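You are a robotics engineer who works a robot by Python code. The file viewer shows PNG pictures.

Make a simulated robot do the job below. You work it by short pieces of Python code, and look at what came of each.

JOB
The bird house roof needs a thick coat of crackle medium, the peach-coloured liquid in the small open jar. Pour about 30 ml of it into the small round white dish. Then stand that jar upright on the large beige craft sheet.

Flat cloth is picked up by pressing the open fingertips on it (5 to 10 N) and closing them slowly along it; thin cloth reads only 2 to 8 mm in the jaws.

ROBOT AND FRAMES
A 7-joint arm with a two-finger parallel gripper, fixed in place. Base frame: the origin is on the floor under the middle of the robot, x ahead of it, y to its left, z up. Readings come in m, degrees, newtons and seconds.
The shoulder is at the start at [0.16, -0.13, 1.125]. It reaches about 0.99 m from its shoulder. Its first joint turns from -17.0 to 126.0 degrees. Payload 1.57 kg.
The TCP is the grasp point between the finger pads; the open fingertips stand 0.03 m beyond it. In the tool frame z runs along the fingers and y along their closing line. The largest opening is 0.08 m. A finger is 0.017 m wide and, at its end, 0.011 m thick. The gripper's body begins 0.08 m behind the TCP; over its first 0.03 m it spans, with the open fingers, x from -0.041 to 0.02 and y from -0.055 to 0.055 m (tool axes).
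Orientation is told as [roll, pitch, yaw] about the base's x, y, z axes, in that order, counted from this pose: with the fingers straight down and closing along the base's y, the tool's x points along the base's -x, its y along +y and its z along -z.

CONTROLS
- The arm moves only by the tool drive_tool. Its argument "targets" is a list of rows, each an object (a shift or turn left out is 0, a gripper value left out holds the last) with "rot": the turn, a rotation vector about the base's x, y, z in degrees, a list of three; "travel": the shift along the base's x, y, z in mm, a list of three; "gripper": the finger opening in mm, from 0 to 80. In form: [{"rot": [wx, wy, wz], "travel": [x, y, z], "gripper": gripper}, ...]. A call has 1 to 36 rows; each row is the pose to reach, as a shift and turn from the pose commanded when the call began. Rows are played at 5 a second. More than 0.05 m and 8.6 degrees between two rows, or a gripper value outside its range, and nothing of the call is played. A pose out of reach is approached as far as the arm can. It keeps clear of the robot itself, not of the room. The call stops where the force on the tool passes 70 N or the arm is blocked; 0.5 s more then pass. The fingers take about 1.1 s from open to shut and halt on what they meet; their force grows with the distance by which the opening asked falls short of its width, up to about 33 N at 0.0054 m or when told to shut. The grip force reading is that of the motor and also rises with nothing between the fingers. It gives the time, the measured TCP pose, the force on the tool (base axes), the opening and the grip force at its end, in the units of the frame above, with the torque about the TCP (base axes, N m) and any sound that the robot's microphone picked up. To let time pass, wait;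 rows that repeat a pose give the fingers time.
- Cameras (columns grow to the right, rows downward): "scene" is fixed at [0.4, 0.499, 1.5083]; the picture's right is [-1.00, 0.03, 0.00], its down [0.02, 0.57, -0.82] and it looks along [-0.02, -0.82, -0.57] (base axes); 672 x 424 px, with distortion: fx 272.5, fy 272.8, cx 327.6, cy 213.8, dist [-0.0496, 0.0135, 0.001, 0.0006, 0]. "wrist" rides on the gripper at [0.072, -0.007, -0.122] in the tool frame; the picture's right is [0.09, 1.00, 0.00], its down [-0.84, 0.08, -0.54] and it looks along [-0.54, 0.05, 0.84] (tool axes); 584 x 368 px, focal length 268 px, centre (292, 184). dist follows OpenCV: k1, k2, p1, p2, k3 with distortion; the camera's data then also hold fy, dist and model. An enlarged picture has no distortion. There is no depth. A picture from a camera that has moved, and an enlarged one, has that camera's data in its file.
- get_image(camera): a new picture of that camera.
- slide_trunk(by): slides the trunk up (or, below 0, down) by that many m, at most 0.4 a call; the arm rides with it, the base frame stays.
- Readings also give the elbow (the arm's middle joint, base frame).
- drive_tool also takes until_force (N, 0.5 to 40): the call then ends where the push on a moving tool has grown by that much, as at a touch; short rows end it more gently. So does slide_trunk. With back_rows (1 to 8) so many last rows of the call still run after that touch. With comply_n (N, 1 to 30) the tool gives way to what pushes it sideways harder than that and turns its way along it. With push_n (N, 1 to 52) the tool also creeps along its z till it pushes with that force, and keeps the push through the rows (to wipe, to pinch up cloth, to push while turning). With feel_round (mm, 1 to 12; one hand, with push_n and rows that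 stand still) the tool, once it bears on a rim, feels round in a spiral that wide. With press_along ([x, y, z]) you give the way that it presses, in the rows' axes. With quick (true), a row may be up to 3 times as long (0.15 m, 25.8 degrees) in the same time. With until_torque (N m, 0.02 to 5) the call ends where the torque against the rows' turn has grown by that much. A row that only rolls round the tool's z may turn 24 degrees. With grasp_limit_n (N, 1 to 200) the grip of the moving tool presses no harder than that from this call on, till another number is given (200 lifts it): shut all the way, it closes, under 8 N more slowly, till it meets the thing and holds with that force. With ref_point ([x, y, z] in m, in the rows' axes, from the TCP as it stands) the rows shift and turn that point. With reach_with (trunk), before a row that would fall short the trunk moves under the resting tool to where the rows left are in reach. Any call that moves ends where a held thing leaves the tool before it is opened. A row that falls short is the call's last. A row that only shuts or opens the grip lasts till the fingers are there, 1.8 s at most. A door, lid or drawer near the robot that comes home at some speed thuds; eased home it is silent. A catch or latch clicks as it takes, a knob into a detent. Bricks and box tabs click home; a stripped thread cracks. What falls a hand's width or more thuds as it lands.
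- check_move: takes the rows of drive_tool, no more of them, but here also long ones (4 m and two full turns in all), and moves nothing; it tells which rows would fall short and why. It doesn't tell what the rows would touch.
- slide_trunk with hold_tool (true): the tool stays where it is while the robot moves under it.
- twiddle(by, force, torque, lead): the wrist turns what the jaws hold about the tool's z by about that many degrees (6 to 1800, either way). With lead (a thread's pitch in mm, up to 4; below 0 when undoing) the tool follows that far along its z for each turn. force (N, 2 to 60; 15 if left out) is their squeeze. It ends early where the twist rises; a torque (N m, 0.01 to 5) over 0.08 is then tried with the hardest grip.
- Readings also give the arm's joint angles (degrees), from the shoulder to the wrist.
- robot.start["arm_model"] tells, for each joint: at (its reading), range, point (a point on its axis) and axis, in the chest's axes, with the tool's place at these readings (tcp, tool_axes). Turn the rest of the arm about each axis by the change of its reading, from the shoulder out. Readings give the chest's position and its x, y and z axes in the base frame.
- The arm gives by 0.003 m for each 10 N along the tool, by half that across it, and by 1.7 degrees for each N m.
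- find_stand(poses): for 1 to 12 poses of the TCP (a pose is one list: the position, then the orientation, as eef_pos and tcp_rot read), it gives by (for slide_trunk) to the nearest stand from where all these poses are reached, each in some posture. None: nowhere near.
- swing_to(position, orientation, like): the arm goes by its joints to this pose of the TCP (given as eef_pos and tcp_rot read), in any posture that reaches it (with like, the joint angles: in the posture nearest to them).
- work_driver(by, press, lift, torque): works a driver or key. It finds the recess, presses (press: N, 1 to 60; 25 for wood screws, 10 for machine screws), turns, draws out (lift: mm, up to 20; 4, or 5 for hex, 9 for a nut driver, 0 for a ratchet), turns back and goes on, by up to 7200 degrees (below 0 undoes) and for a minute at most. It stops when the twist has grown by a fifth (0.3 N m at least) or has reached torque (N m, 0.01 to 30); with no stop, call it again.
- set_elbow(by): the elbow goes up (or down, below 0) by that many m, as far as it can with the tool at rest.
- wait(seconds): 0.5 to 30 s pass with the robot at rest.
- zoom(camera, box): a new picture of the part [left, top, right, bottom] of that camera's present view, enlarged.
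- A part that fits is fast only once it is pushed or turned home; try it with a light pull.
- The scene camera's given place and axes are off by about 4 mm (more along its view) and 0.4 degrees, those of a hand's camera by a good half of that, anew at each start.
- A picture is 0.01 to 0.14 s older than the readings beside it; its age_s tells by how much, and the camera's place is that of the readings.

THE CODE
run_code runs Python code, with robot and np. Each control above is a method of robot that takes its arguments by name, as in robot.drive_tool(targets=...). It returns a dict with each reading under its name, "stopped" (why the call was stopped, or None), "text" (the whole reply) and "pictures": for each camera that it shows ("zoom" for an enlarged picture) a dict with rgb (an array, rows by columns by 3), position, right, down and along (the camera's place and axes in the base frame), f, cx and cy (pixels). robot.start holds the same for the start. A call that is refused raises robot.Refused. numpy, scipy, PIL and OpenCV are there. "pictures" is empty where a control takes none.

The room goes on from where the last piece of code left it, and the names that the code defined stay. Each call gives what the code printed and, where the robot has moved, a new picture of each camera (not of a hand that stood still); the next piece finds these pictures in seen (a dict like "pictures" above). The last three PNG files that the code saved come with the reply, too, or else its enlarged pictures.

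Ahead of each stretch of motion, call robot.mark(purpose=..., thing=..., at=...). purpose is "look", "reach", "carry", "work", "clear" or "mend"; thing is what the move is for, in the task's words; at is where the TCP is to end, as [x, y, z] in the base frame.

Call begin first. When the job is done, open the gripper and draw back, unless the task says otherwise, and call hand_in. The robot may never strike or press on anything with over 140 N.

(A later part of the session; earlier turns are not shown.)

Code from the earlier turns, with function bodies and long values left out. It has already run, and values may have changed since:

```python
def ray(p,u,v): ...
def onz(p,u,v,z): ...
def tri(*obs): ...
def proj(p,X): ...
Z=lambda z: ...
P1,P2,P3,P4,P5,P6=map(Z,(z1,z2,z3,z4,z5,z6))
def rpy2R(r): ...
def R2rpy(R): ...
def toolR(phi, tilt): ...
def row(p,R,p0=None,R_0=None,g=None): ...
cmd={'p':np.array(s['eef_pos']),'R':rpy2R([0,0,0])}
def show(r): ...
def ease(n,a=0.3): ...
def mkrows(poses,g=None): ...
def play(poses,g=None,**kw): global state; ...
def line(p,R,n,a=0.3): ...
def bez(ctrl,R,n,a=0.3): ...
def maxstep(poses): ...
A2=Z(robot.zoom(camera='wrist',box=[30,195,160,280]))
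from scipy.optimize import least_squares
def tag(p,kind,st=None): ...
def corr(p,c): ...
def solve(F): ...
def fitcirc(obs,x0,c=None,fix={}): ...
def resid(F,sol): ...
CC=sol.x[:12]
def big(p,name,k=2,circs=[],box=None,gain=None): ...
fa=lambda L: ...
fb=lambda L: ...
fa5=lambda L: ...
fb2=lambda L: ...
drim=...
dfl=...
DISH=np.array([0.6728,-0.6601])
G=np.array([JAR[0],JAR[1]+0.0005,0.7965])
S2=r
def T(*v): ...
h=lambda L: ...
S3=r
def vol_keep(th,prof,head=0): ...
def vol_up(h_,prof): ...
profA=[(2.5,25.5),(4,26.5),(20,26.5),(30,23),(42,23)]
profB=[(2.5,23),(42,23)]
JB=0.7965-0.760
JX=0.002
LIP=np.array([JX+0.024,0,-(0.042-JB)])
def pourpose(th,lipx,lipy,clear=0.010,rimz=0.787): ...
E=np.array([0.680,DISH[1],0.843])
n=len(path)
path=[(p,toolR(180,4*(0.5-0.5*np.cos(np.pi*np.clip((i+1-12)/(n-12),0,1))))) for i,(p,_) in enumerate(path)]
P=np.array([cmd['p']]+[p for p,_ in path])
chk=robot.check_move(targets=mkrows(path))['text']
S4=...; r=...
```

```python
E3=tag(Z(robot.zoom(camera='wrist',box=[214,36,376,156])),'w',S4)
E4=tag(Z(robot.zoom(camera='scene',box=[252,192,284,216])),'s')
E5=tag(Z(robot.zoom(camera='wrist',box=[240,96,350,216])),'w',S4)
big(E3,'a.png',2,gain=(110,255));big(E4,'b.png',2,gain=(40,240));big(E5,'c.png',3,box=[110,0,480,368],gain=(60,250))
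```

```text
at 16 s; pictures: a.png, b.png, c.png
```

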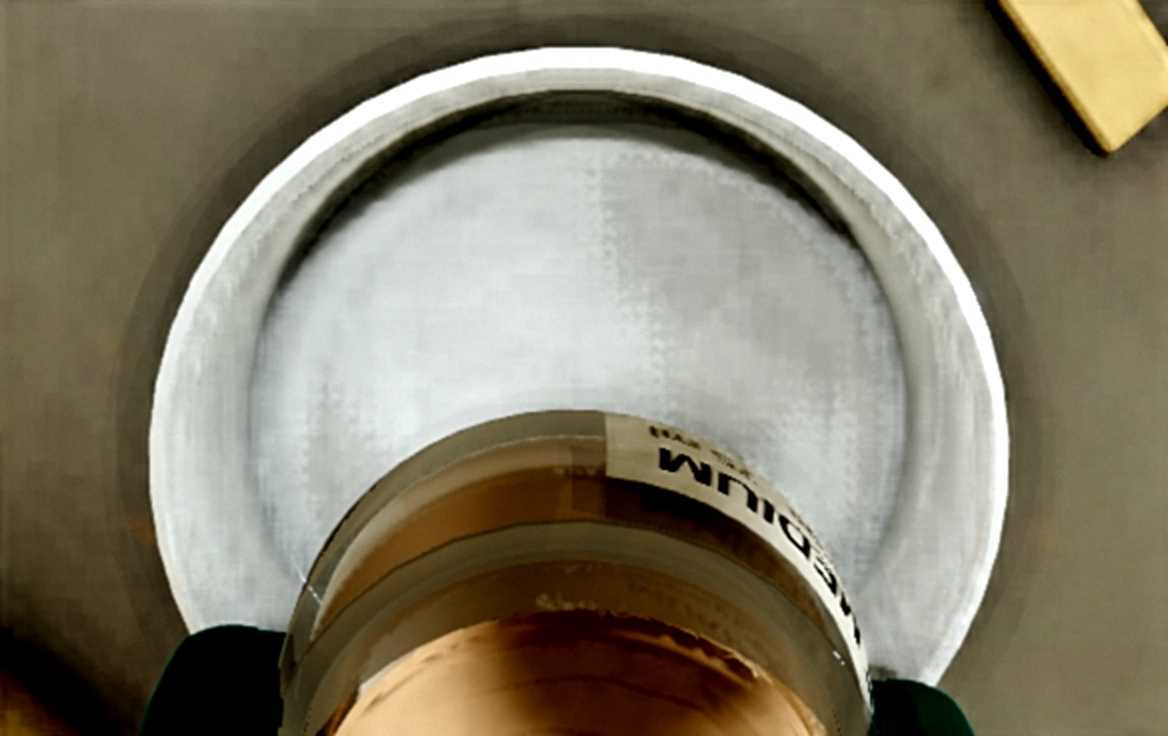

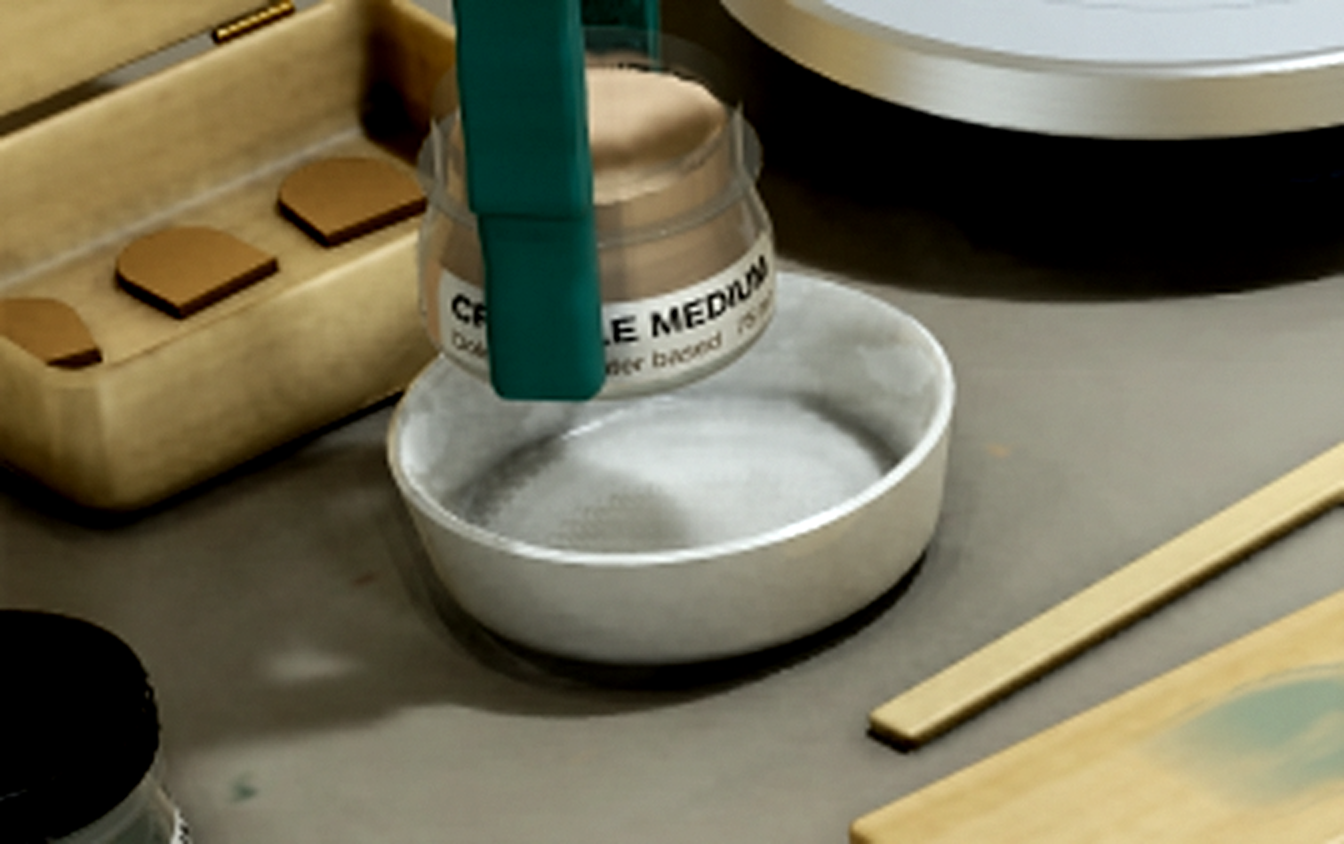

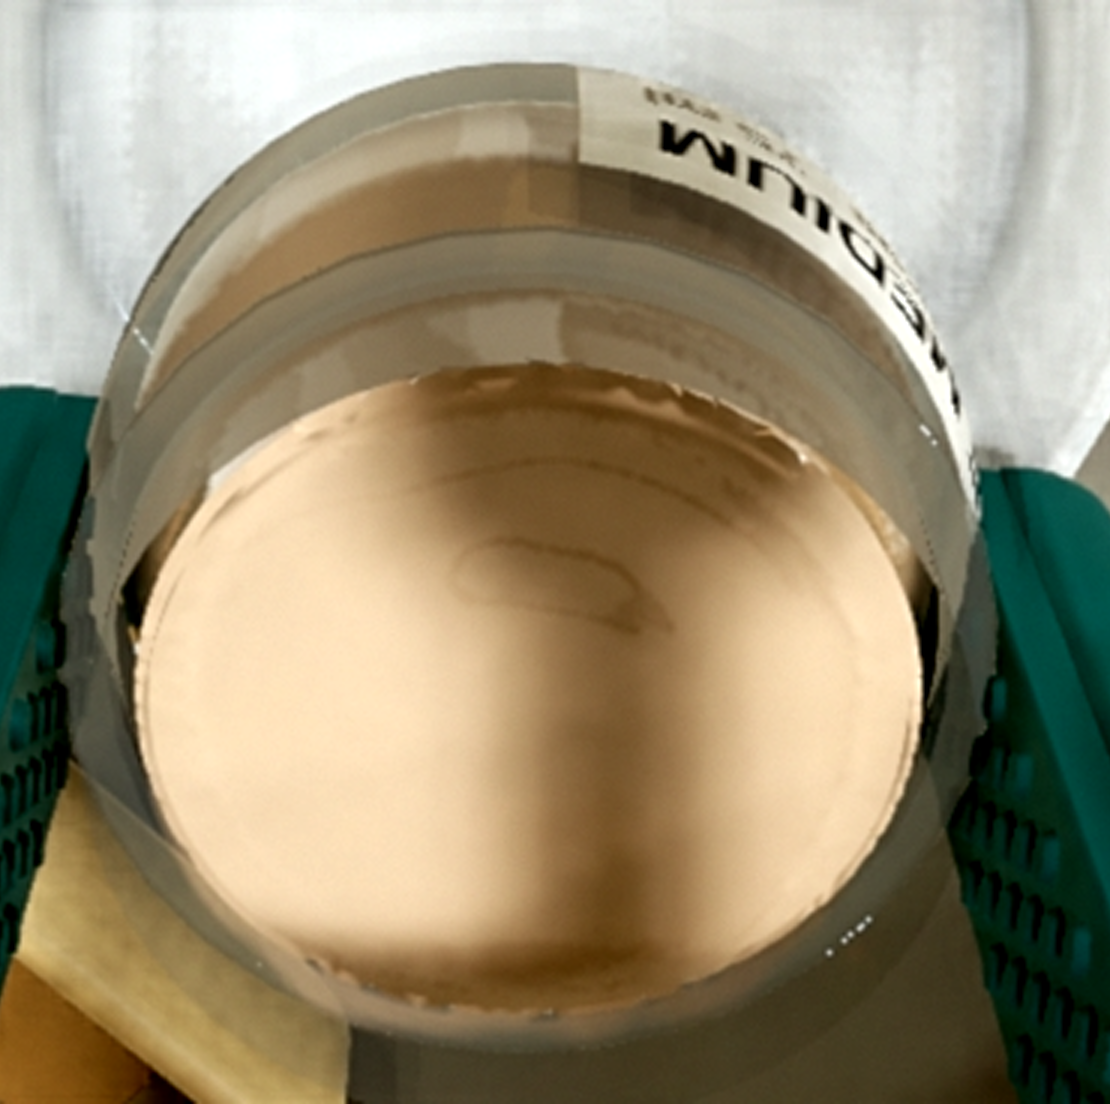

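```python
rimobs=[(P5,fa5([(73,355),(987,265),(610,69),(440,548),(200,182),(860,112),(200,503),(760,490),(930,385),(400,92)])),(A2,fb2([(48,270),(280,119),(120,153),(480,158),(660,262),(100,400),(250,522),(440,592)])),(E3,h([(149,450),(1009,450),(585,46),(260,182),(900,183),(400,86),(780,93),(180,612),(970,625)]))]
drim2=fitcirc(rimobs,drim[0]);print(drim2)
print('wrist only',fitcirc(rimobs[1:],drim[0]))
flo=[(P5,fa5([(340,352),(430,310),(520,282),(620,272),(750,295),(870,385),(200,440)])),(A2,fb2([(315,357),(390,398),(470,430),(520,443),(228,220),(245,280),(245,150),(620,460)])),(E3,h([(250,420),(908,420),(580,120),(330,215),(845,235),(305,582),(865,585)]))]
print('floor',fitcirc(flo,dfl[0]),fitcirc(flo,dfl[0],fix={0:drim2[0][0],1:drim2[0][1]}))
for zz in (0.762,0.764,0.766): print(fitcirc(flo[2:],dfl[0],fix={2:zz}))
DISH=drim2[0][:2].copy()
def tiltpath(th0,th1,n,p0=None,a=0.3,blend=14):
    out=[]
    for u in ease(n,a):
        th=th0+(th1-th0)*u
        p,R=pourpose(th,DISH[0]-0.002,DISH[1],clear=0.009)
        if p0 is not None:
            w=np.clip((th-th0)/(blend-th0),0,1);w=w*w*(3-2*w)
            p=p+(1-w)*(p0-pourpose(th0,DISH[0]-0.002,DISH[1],clear=0.009)[0])
        out.append((p,R))
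    return out
path=tiltpath(4,36,26,cmd['p'].copy(),a=0.2,blend=20)
P=np.array([cmd['p']]+[p for p,_ in path]);print(P[::3],np.abs(np.diff(P,2,axis=0)).max(0)/0.04)
chk=robot.check_move(targets=mkrows(path))['text'];print(chk)
```

```text
(array([ 0.6738, -0.6607,  0.7863,  0.0472]), 1.13)
wrist only (array([ 0.6743, -0.6607,  0.786 ,  0.0475]), 0.72)
floor (array([ 0.6756, -0.6603,  0.7641,  0.0395]), 3.4) (array([ 0.6738, -0.6607,  0.7654,  0.0385]), 4.26)
(array([ 0.6774, -0.6599,  0.762 ,  0.0404]), 2.94)
(array([ 0.6766, -0.66  ,  0.764 ,  0.04  ]), 2.94)
(array([ 0.6759, -0.6601,  0.766 ,  0.0396]), 2.94)
[[ 0.68   -0.6601  0.843 ]
 [ 0.6803 -0.6601  0.8434]
 [ 0.6848 -0.6603  0.8432]
 [ 0.6924 -0.6605  0.8414]
 [ 0.6977 -0.6607  0.8403]
 [ 0.6979 -0.6607  0.8413]
 [ 0.6974 -0.6607  0.8423]
 [ 0.6967 -0.6607  0.8429]
 [ 0.6961 -0.6607  0.8431]] [0.0208 0.0007 0.0087]
every row is in reach
at 19 s; pictures: scene, wrist
```

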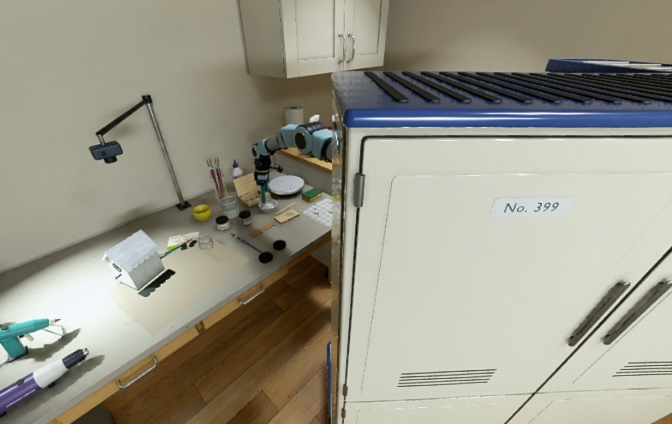

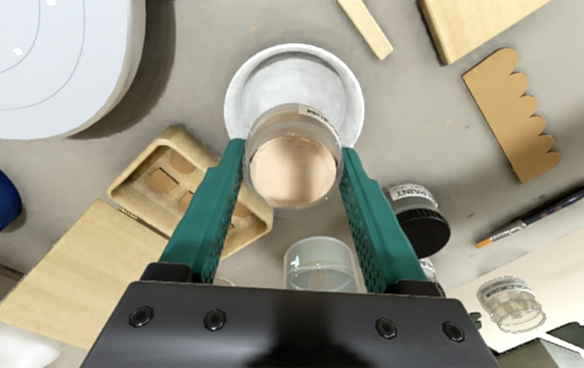

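```python
robot.mark(purpose='work',thing='pour crackle medium into the small round white dish',at=path[-1][0].tolist())
r=play(path)
S5=r
F1=tag(Z(robot.zoom(camera='wrist',box=[170,0,420,240])),'w',r)
F2=tag(Z(robot.zoom(camera='scene',box=[252,192,284,216])),'s')
big(F1,'a.png',2);big(F2,'b.png',2)
```

```text
{'stopped': None, 'time': 25.1, 'eef_pos': [0.6957, -0.6607, 0.8439], 'tcp_rot': [0.0, -36.0, -0.1], 'contact_force': [0.1, 0.1, -1.5], 'wrist_torque': [0.02, 0.0, 0.0], 'opening': 0.054, 'grasp_force': 19.2, 'joint angles': [66.8, 69.6, 27.1, 68.3, 12.9, 25.9, -71.6]}
{"joints allow a turn about the tool's z of": [270.0, -140.0]}
at 25 s; pictures: scene, wrist, a.png, b.png
```

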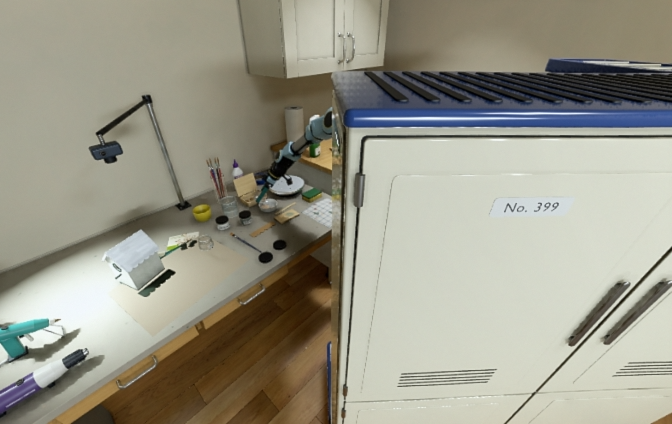

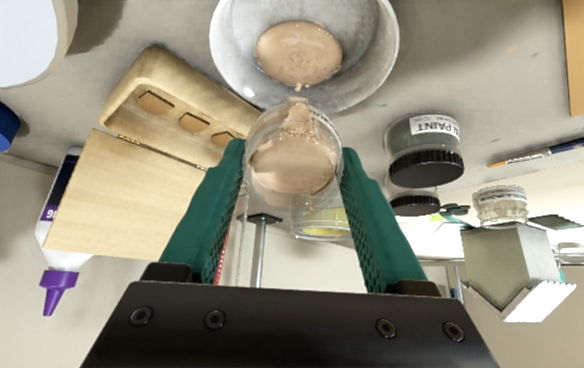

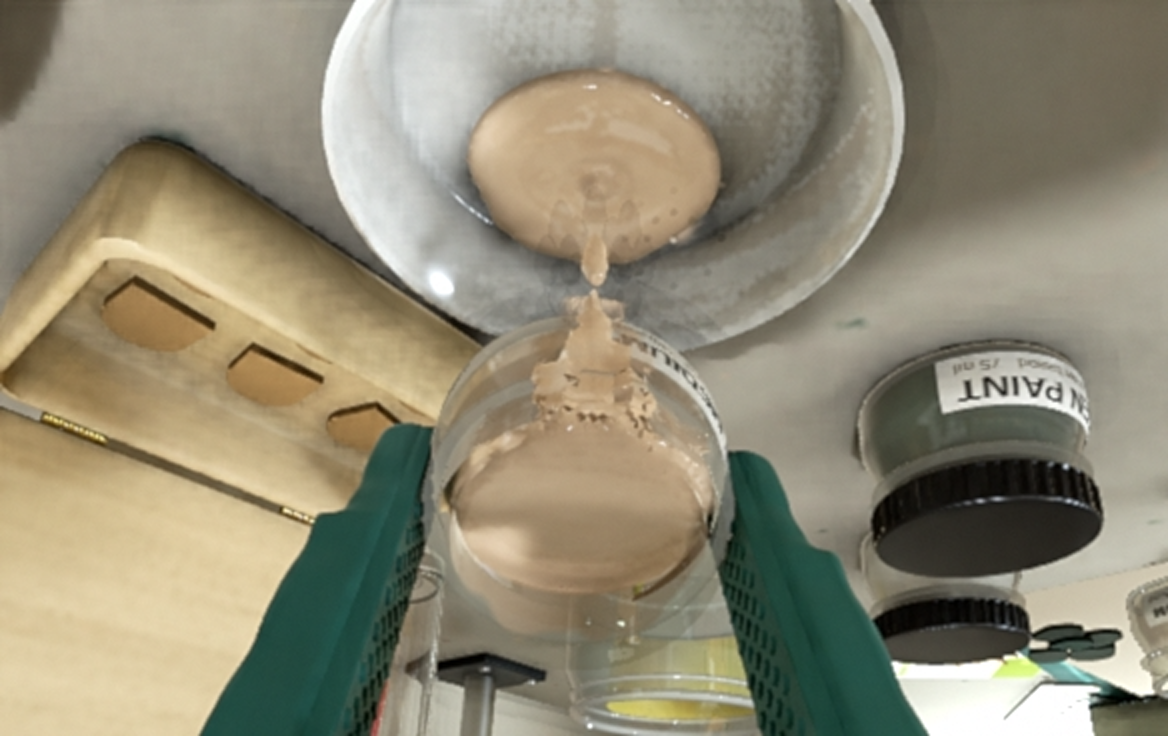

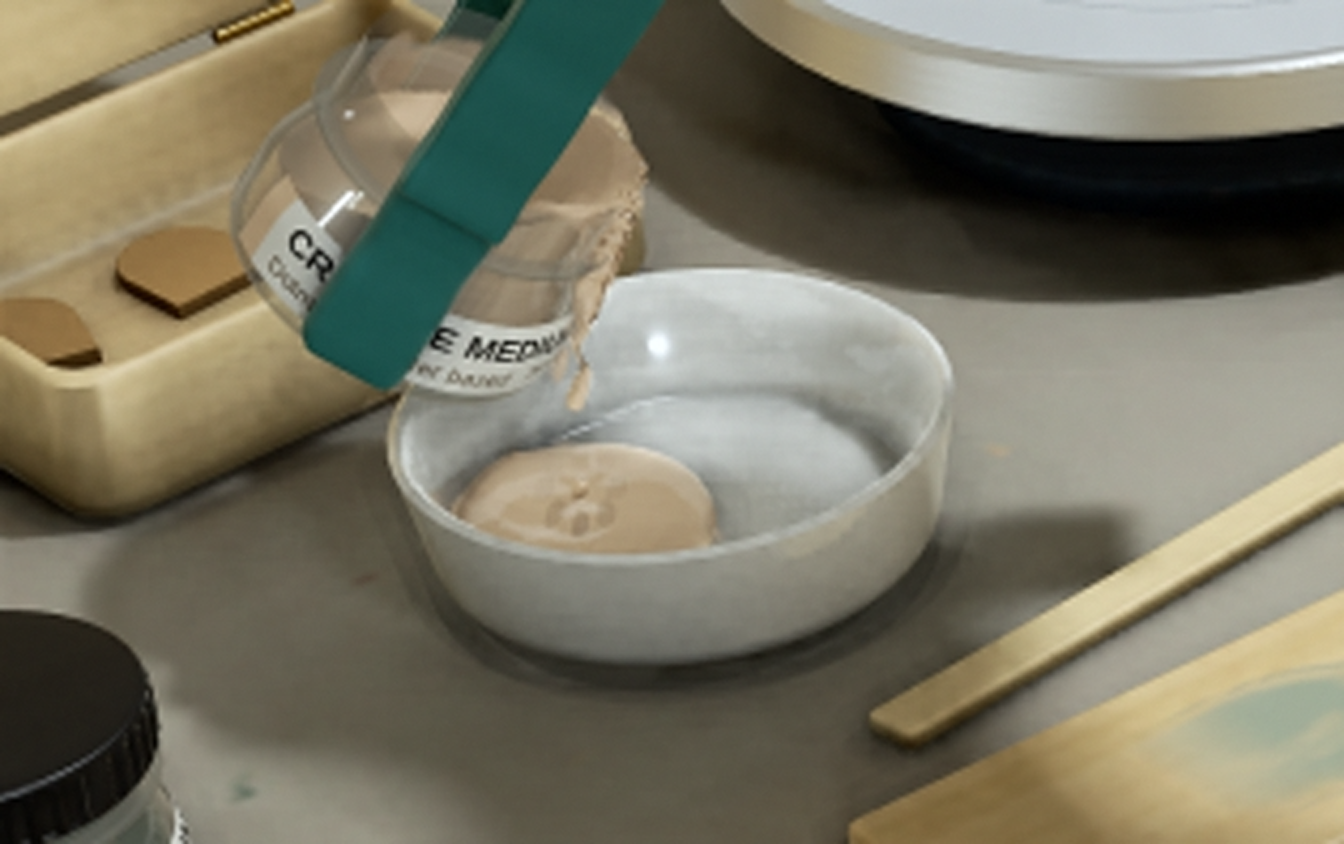

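```python
r=robot.wait(seconds=2);show(r)
F3=tag(Z(robot.zoom(camera='wrist',box=[200,0,410,132])),'w',r)
F4=tag(Z(robot.zoom(camera='scene',box=[252,192,284,216])),'s')
F5=tag(Z(robot.zoom(camera='wrist',box=[236,90,356,220])),'w',r)
big(F3,'a.png',2);big(F4,'b.png',2);big(F5,'c.png',3,box=[110,0,480,368])
```

```text
{'stopped': None, 'time': 30.5, 'eef_pos': [0.6959, -0.6605, 0.8438], 'tcp_rot': [0.0, -35.9, -0.1], 'contact_force': [-0.5, -0.4, -1.2], 'wrist_torque': [-0.03, -0.04, 0.0], 'opening': 0.054, 'grasp_force': 18.7, 'joint angles': [66.8, 69.6, 27.1, 68.3, 12.9, 25.9, -71.6]}
{'mean force': [-0.13, -0.13, -0.69]}
at 31 s; pictures: scene, wrist, a.png, b.png, c.png
```

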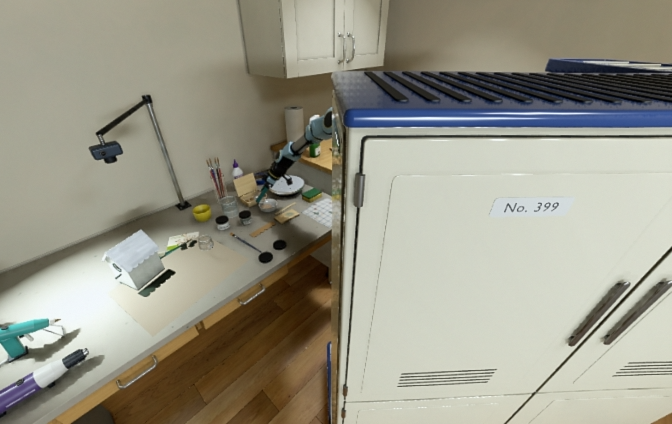

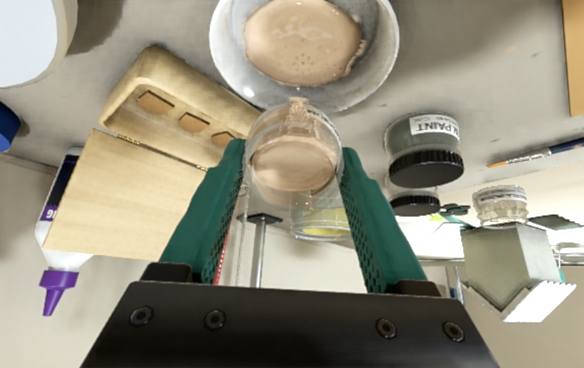

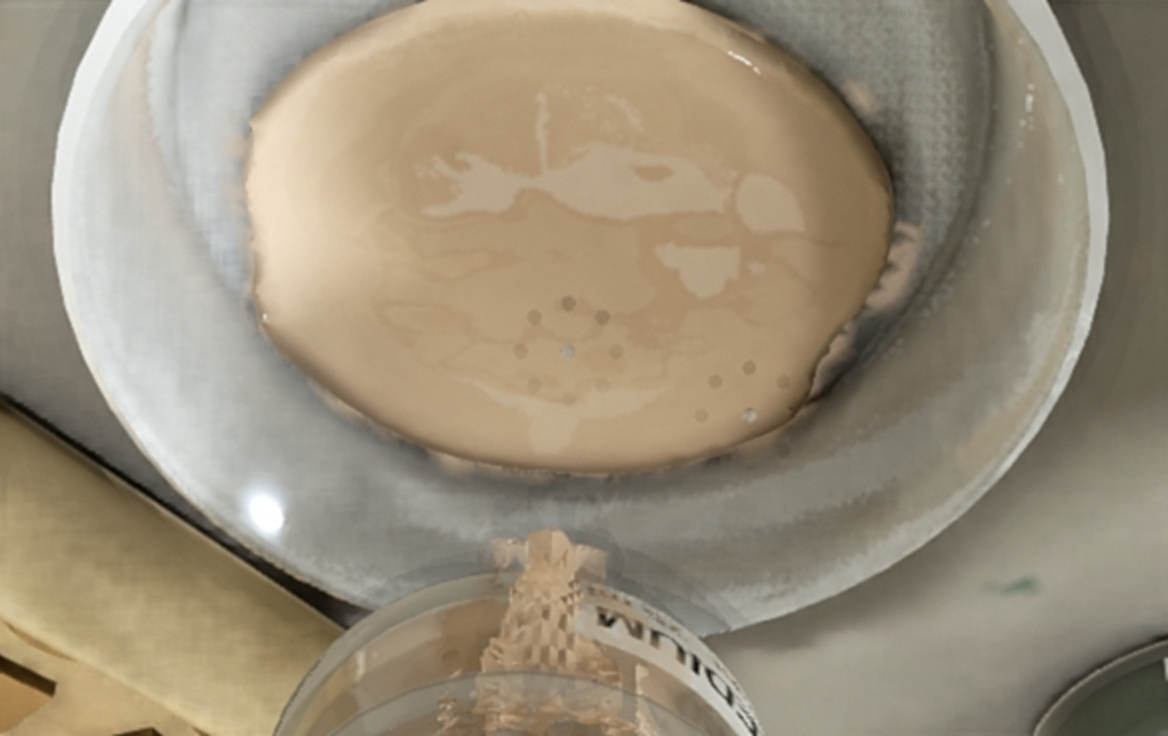

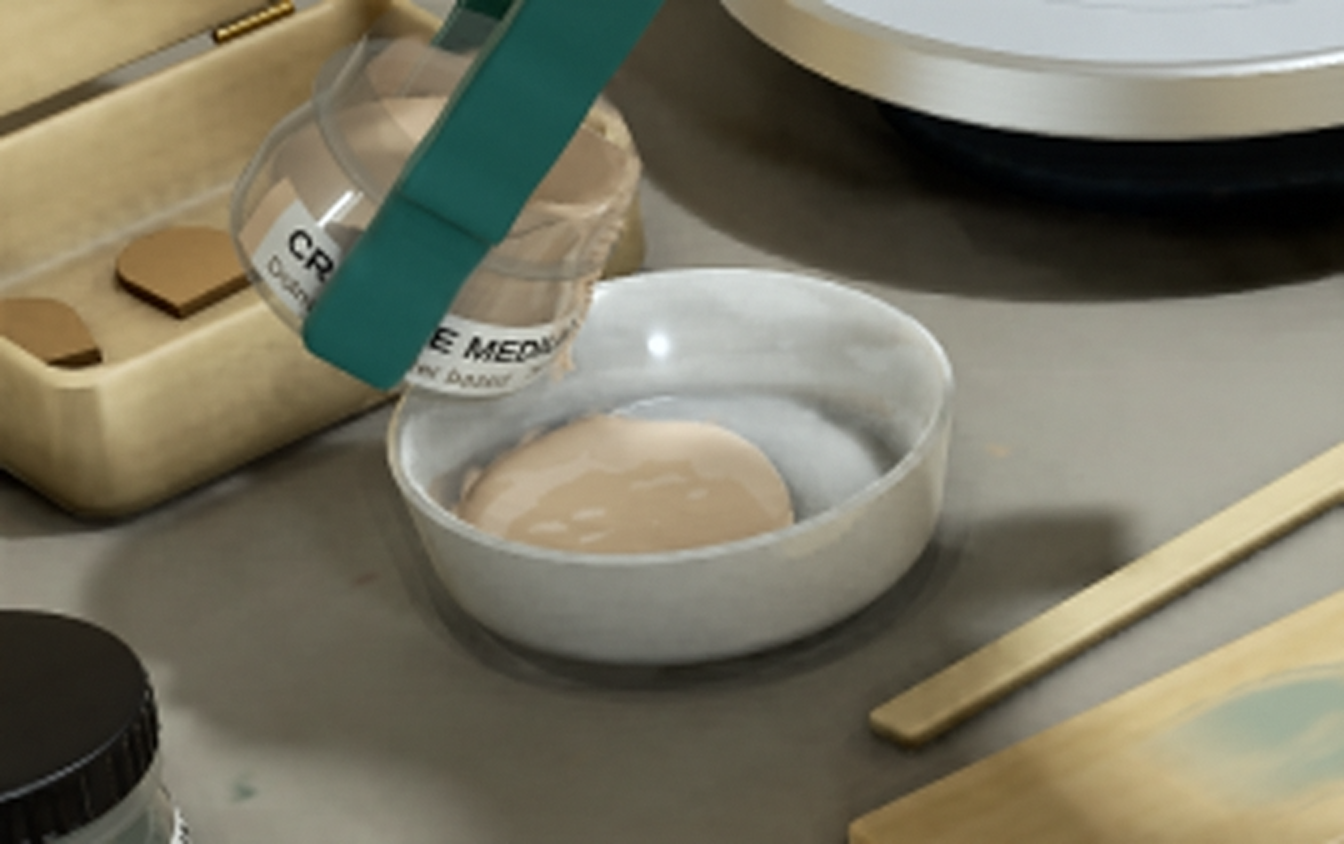

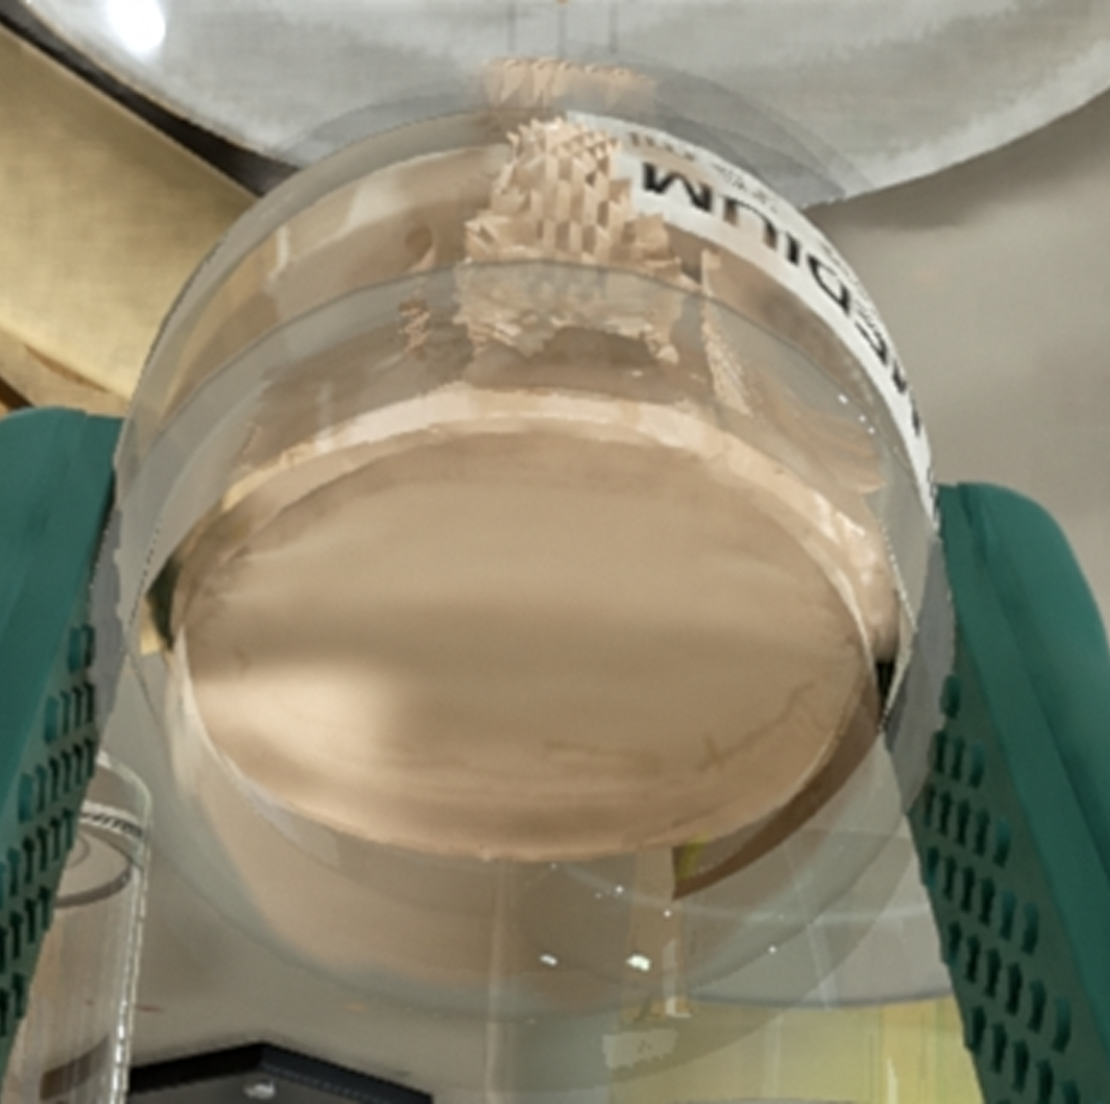

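```python
S6=r
Rg=rpy2R(S2['tcp_rot']);pg=np.array(S2['eef_pos'])
# jar frame (origin: bottom centre, world axes at the grasp) in the tool frame
def jarpose(st,off):
    R=rpy2R(st['tcp_rot']);Rg3=rpy2R(S3['tcp_rot']);Rj=R@Rg3.T
    return np.array(st['eef_pos'])+Rj@off,Rj
def jcirc(st,off,z,r_,n=90):
    o,Rj=jarpose(st,off);t=np.linspace(0,2*np.pi,n)
    return o+(Rj@np.c_[r_*np.cos(t),r_*np.sin(t),np.full(n,z)].T).T
def curvedist(p,C,uv):
    U=proj(corr(p,CC),C);out=[]
    for q in uv:
        i=np.argmin(np.linalg.norm(U[:-1]-q,axis=1));T_=U[i+1]-U[i-1 if i>0 else -2];T_/=np.linalg.norm(T_)+1e-12
        out.append(T_[0]*(q[1]-U[i,1])-T_[1]*(q[0]-U[i,0]))
    return out
fc=lambda L:[(110+x/3-.33,y/3-.33) for x,y in L]
flpts=fc([(90,640),(955,660),(540,260),(300,325),(780,335),(150,480),(905,480)])
so=least_squares(lambda x:curvedist(F5,jcirc(S6,np.array([x[0],x[1],-0.0374]),0.0315,x[2],1440),flpts),[0,0,.0277],diff_step=None,x_scale=1e-3);print(so.x,np.round(so.fun,1))
OFF=np.array([so.x[0],so.x[1],-0.0374])
def surf(st,off,zl,prof,n=180):
    o,Rj=jarpose(st,off);out=[];zz=np.linspace(prof[0][0],prof[-1][0]+4,400)/1000;rr=np.interp(zz*1000,*zip(*prof))/1000
    for t in np.linspace(0,2*np.pi,n):
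        Pw=o+(Rj@np.c_[rr*np.cos(t),rr*np.sin(t),zz].T).T
        i=np.argmin(np.abs(Pw[:,2]-zl));out.append(Pw[i])
    return np.array(out)
lipz=jcirc(S6,OFF,.042,.023)[:,2].min();print(lipz)
big(F5,'a.png',3,box=[110,0,480,368],circs=[jcirc(S6,OFF,.0315,so.x[2]),jcirc(S6,OFF,.042,.025),surf(S6,OFF,lipz,profA),surf(S6,OFF,lipz+.003,profA)])
big(F4,'b.png',4,box=[100,0,360,220],circs=[jcirc(S6,OFF,.042,.025),surf(S6,OFF,lipz,profA,90)])
big(F4,'c.png',4,box=[100,0,360,220],gain=(60,230))
```

```text
[-0.     -0.0015  0.0271] [ 2.2  0.7  2.1 -0.5  1.  -3.1 -2.3]
0.833911781164432
at 31 s; pictures: a.png, b.png, c.png
```

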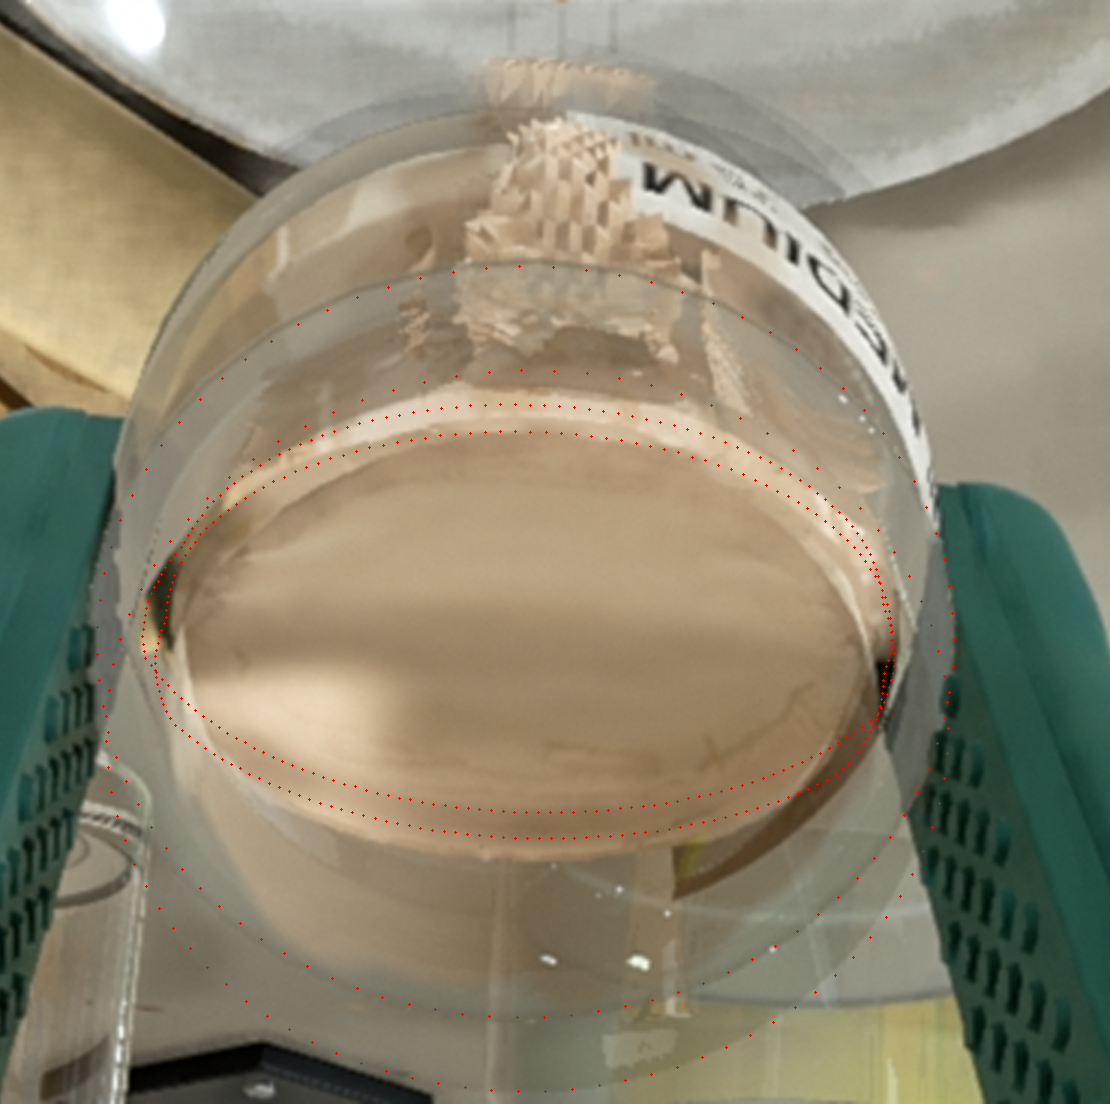

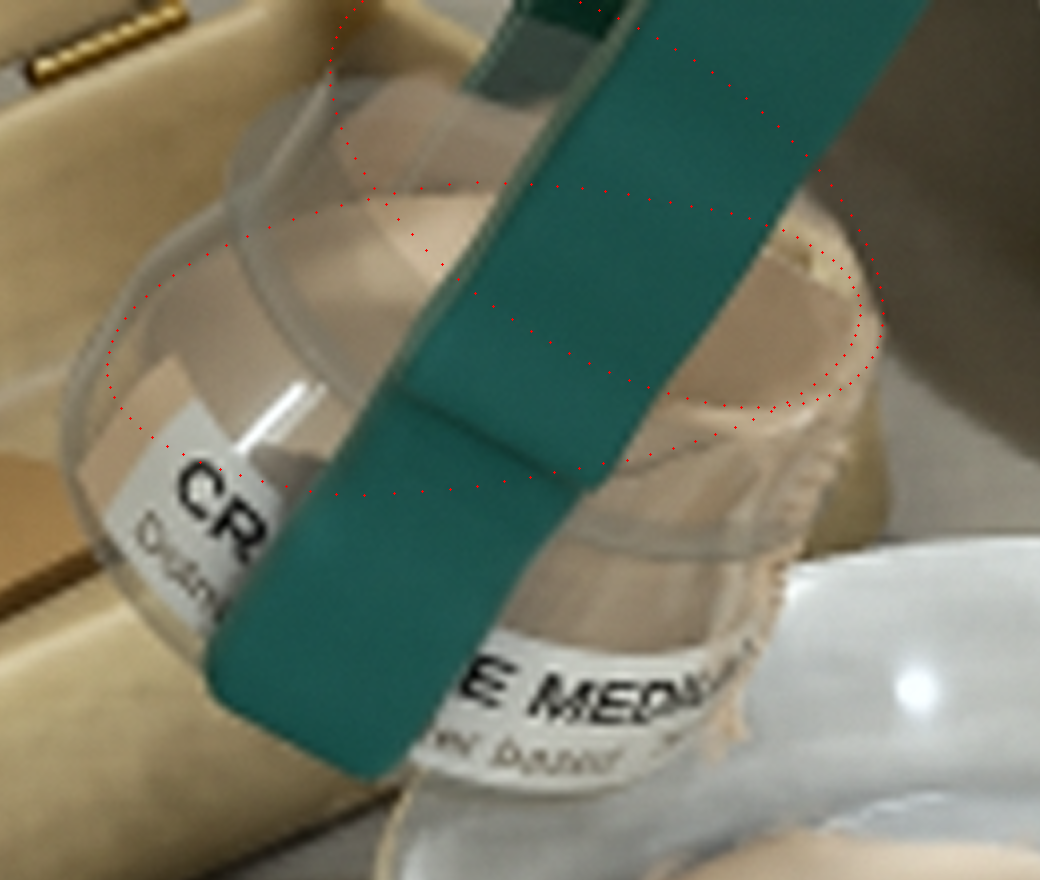

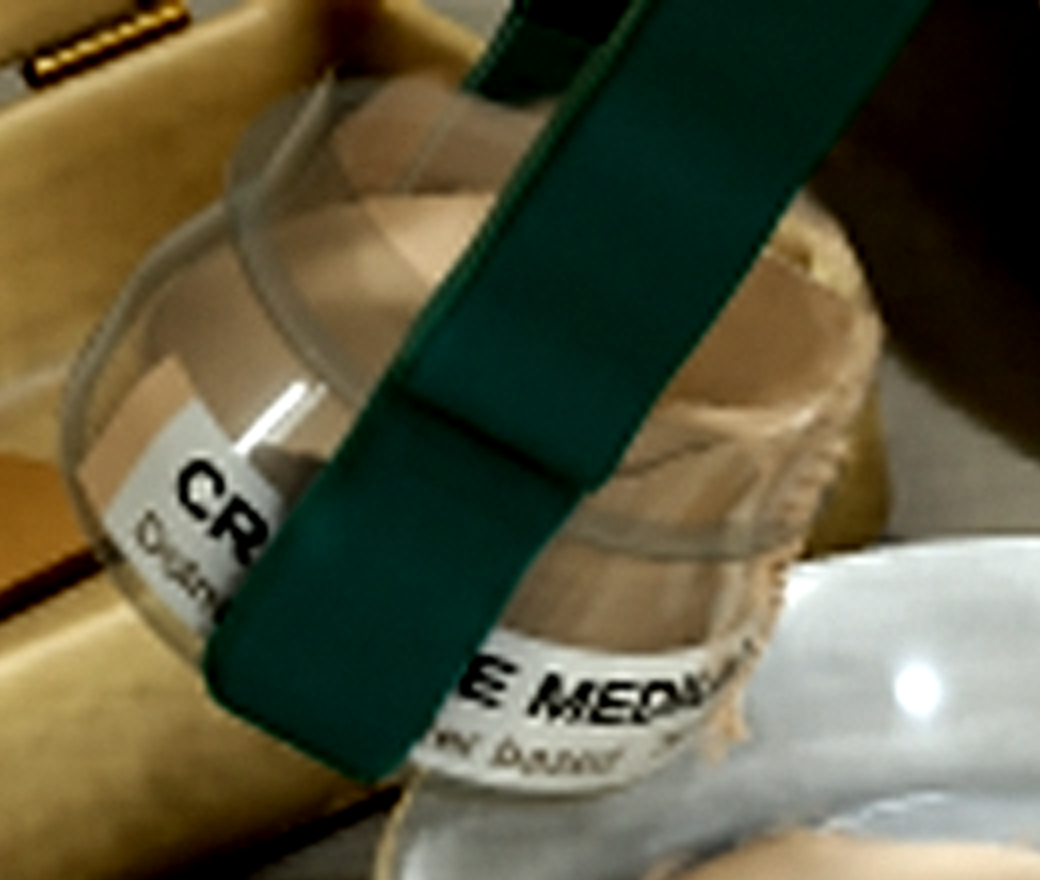

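```python
G1=tag(Z(robot.zoom(camera='scene',box=[255,190,271,205])),'s')
G2=tag(Z(robot.zoom(camera='wrist',box=[240,120,346,212])),'w',S6)
G3=tag(Z(robot.zoom(camera='wrist',box=[200,0,410,132])),'w',S6)
big(G1,'a.png',2,gain=(60,230));big(G2,'b.png',3,box=[70,0,510,368],gain=(90,240));big(G3,'c.png',2,gain=(60,240))
print(G1['f'],G2['f'])
```

```text
4060.4 1071.9
at 34 s; pictures: a.png, b.png, c.png
```

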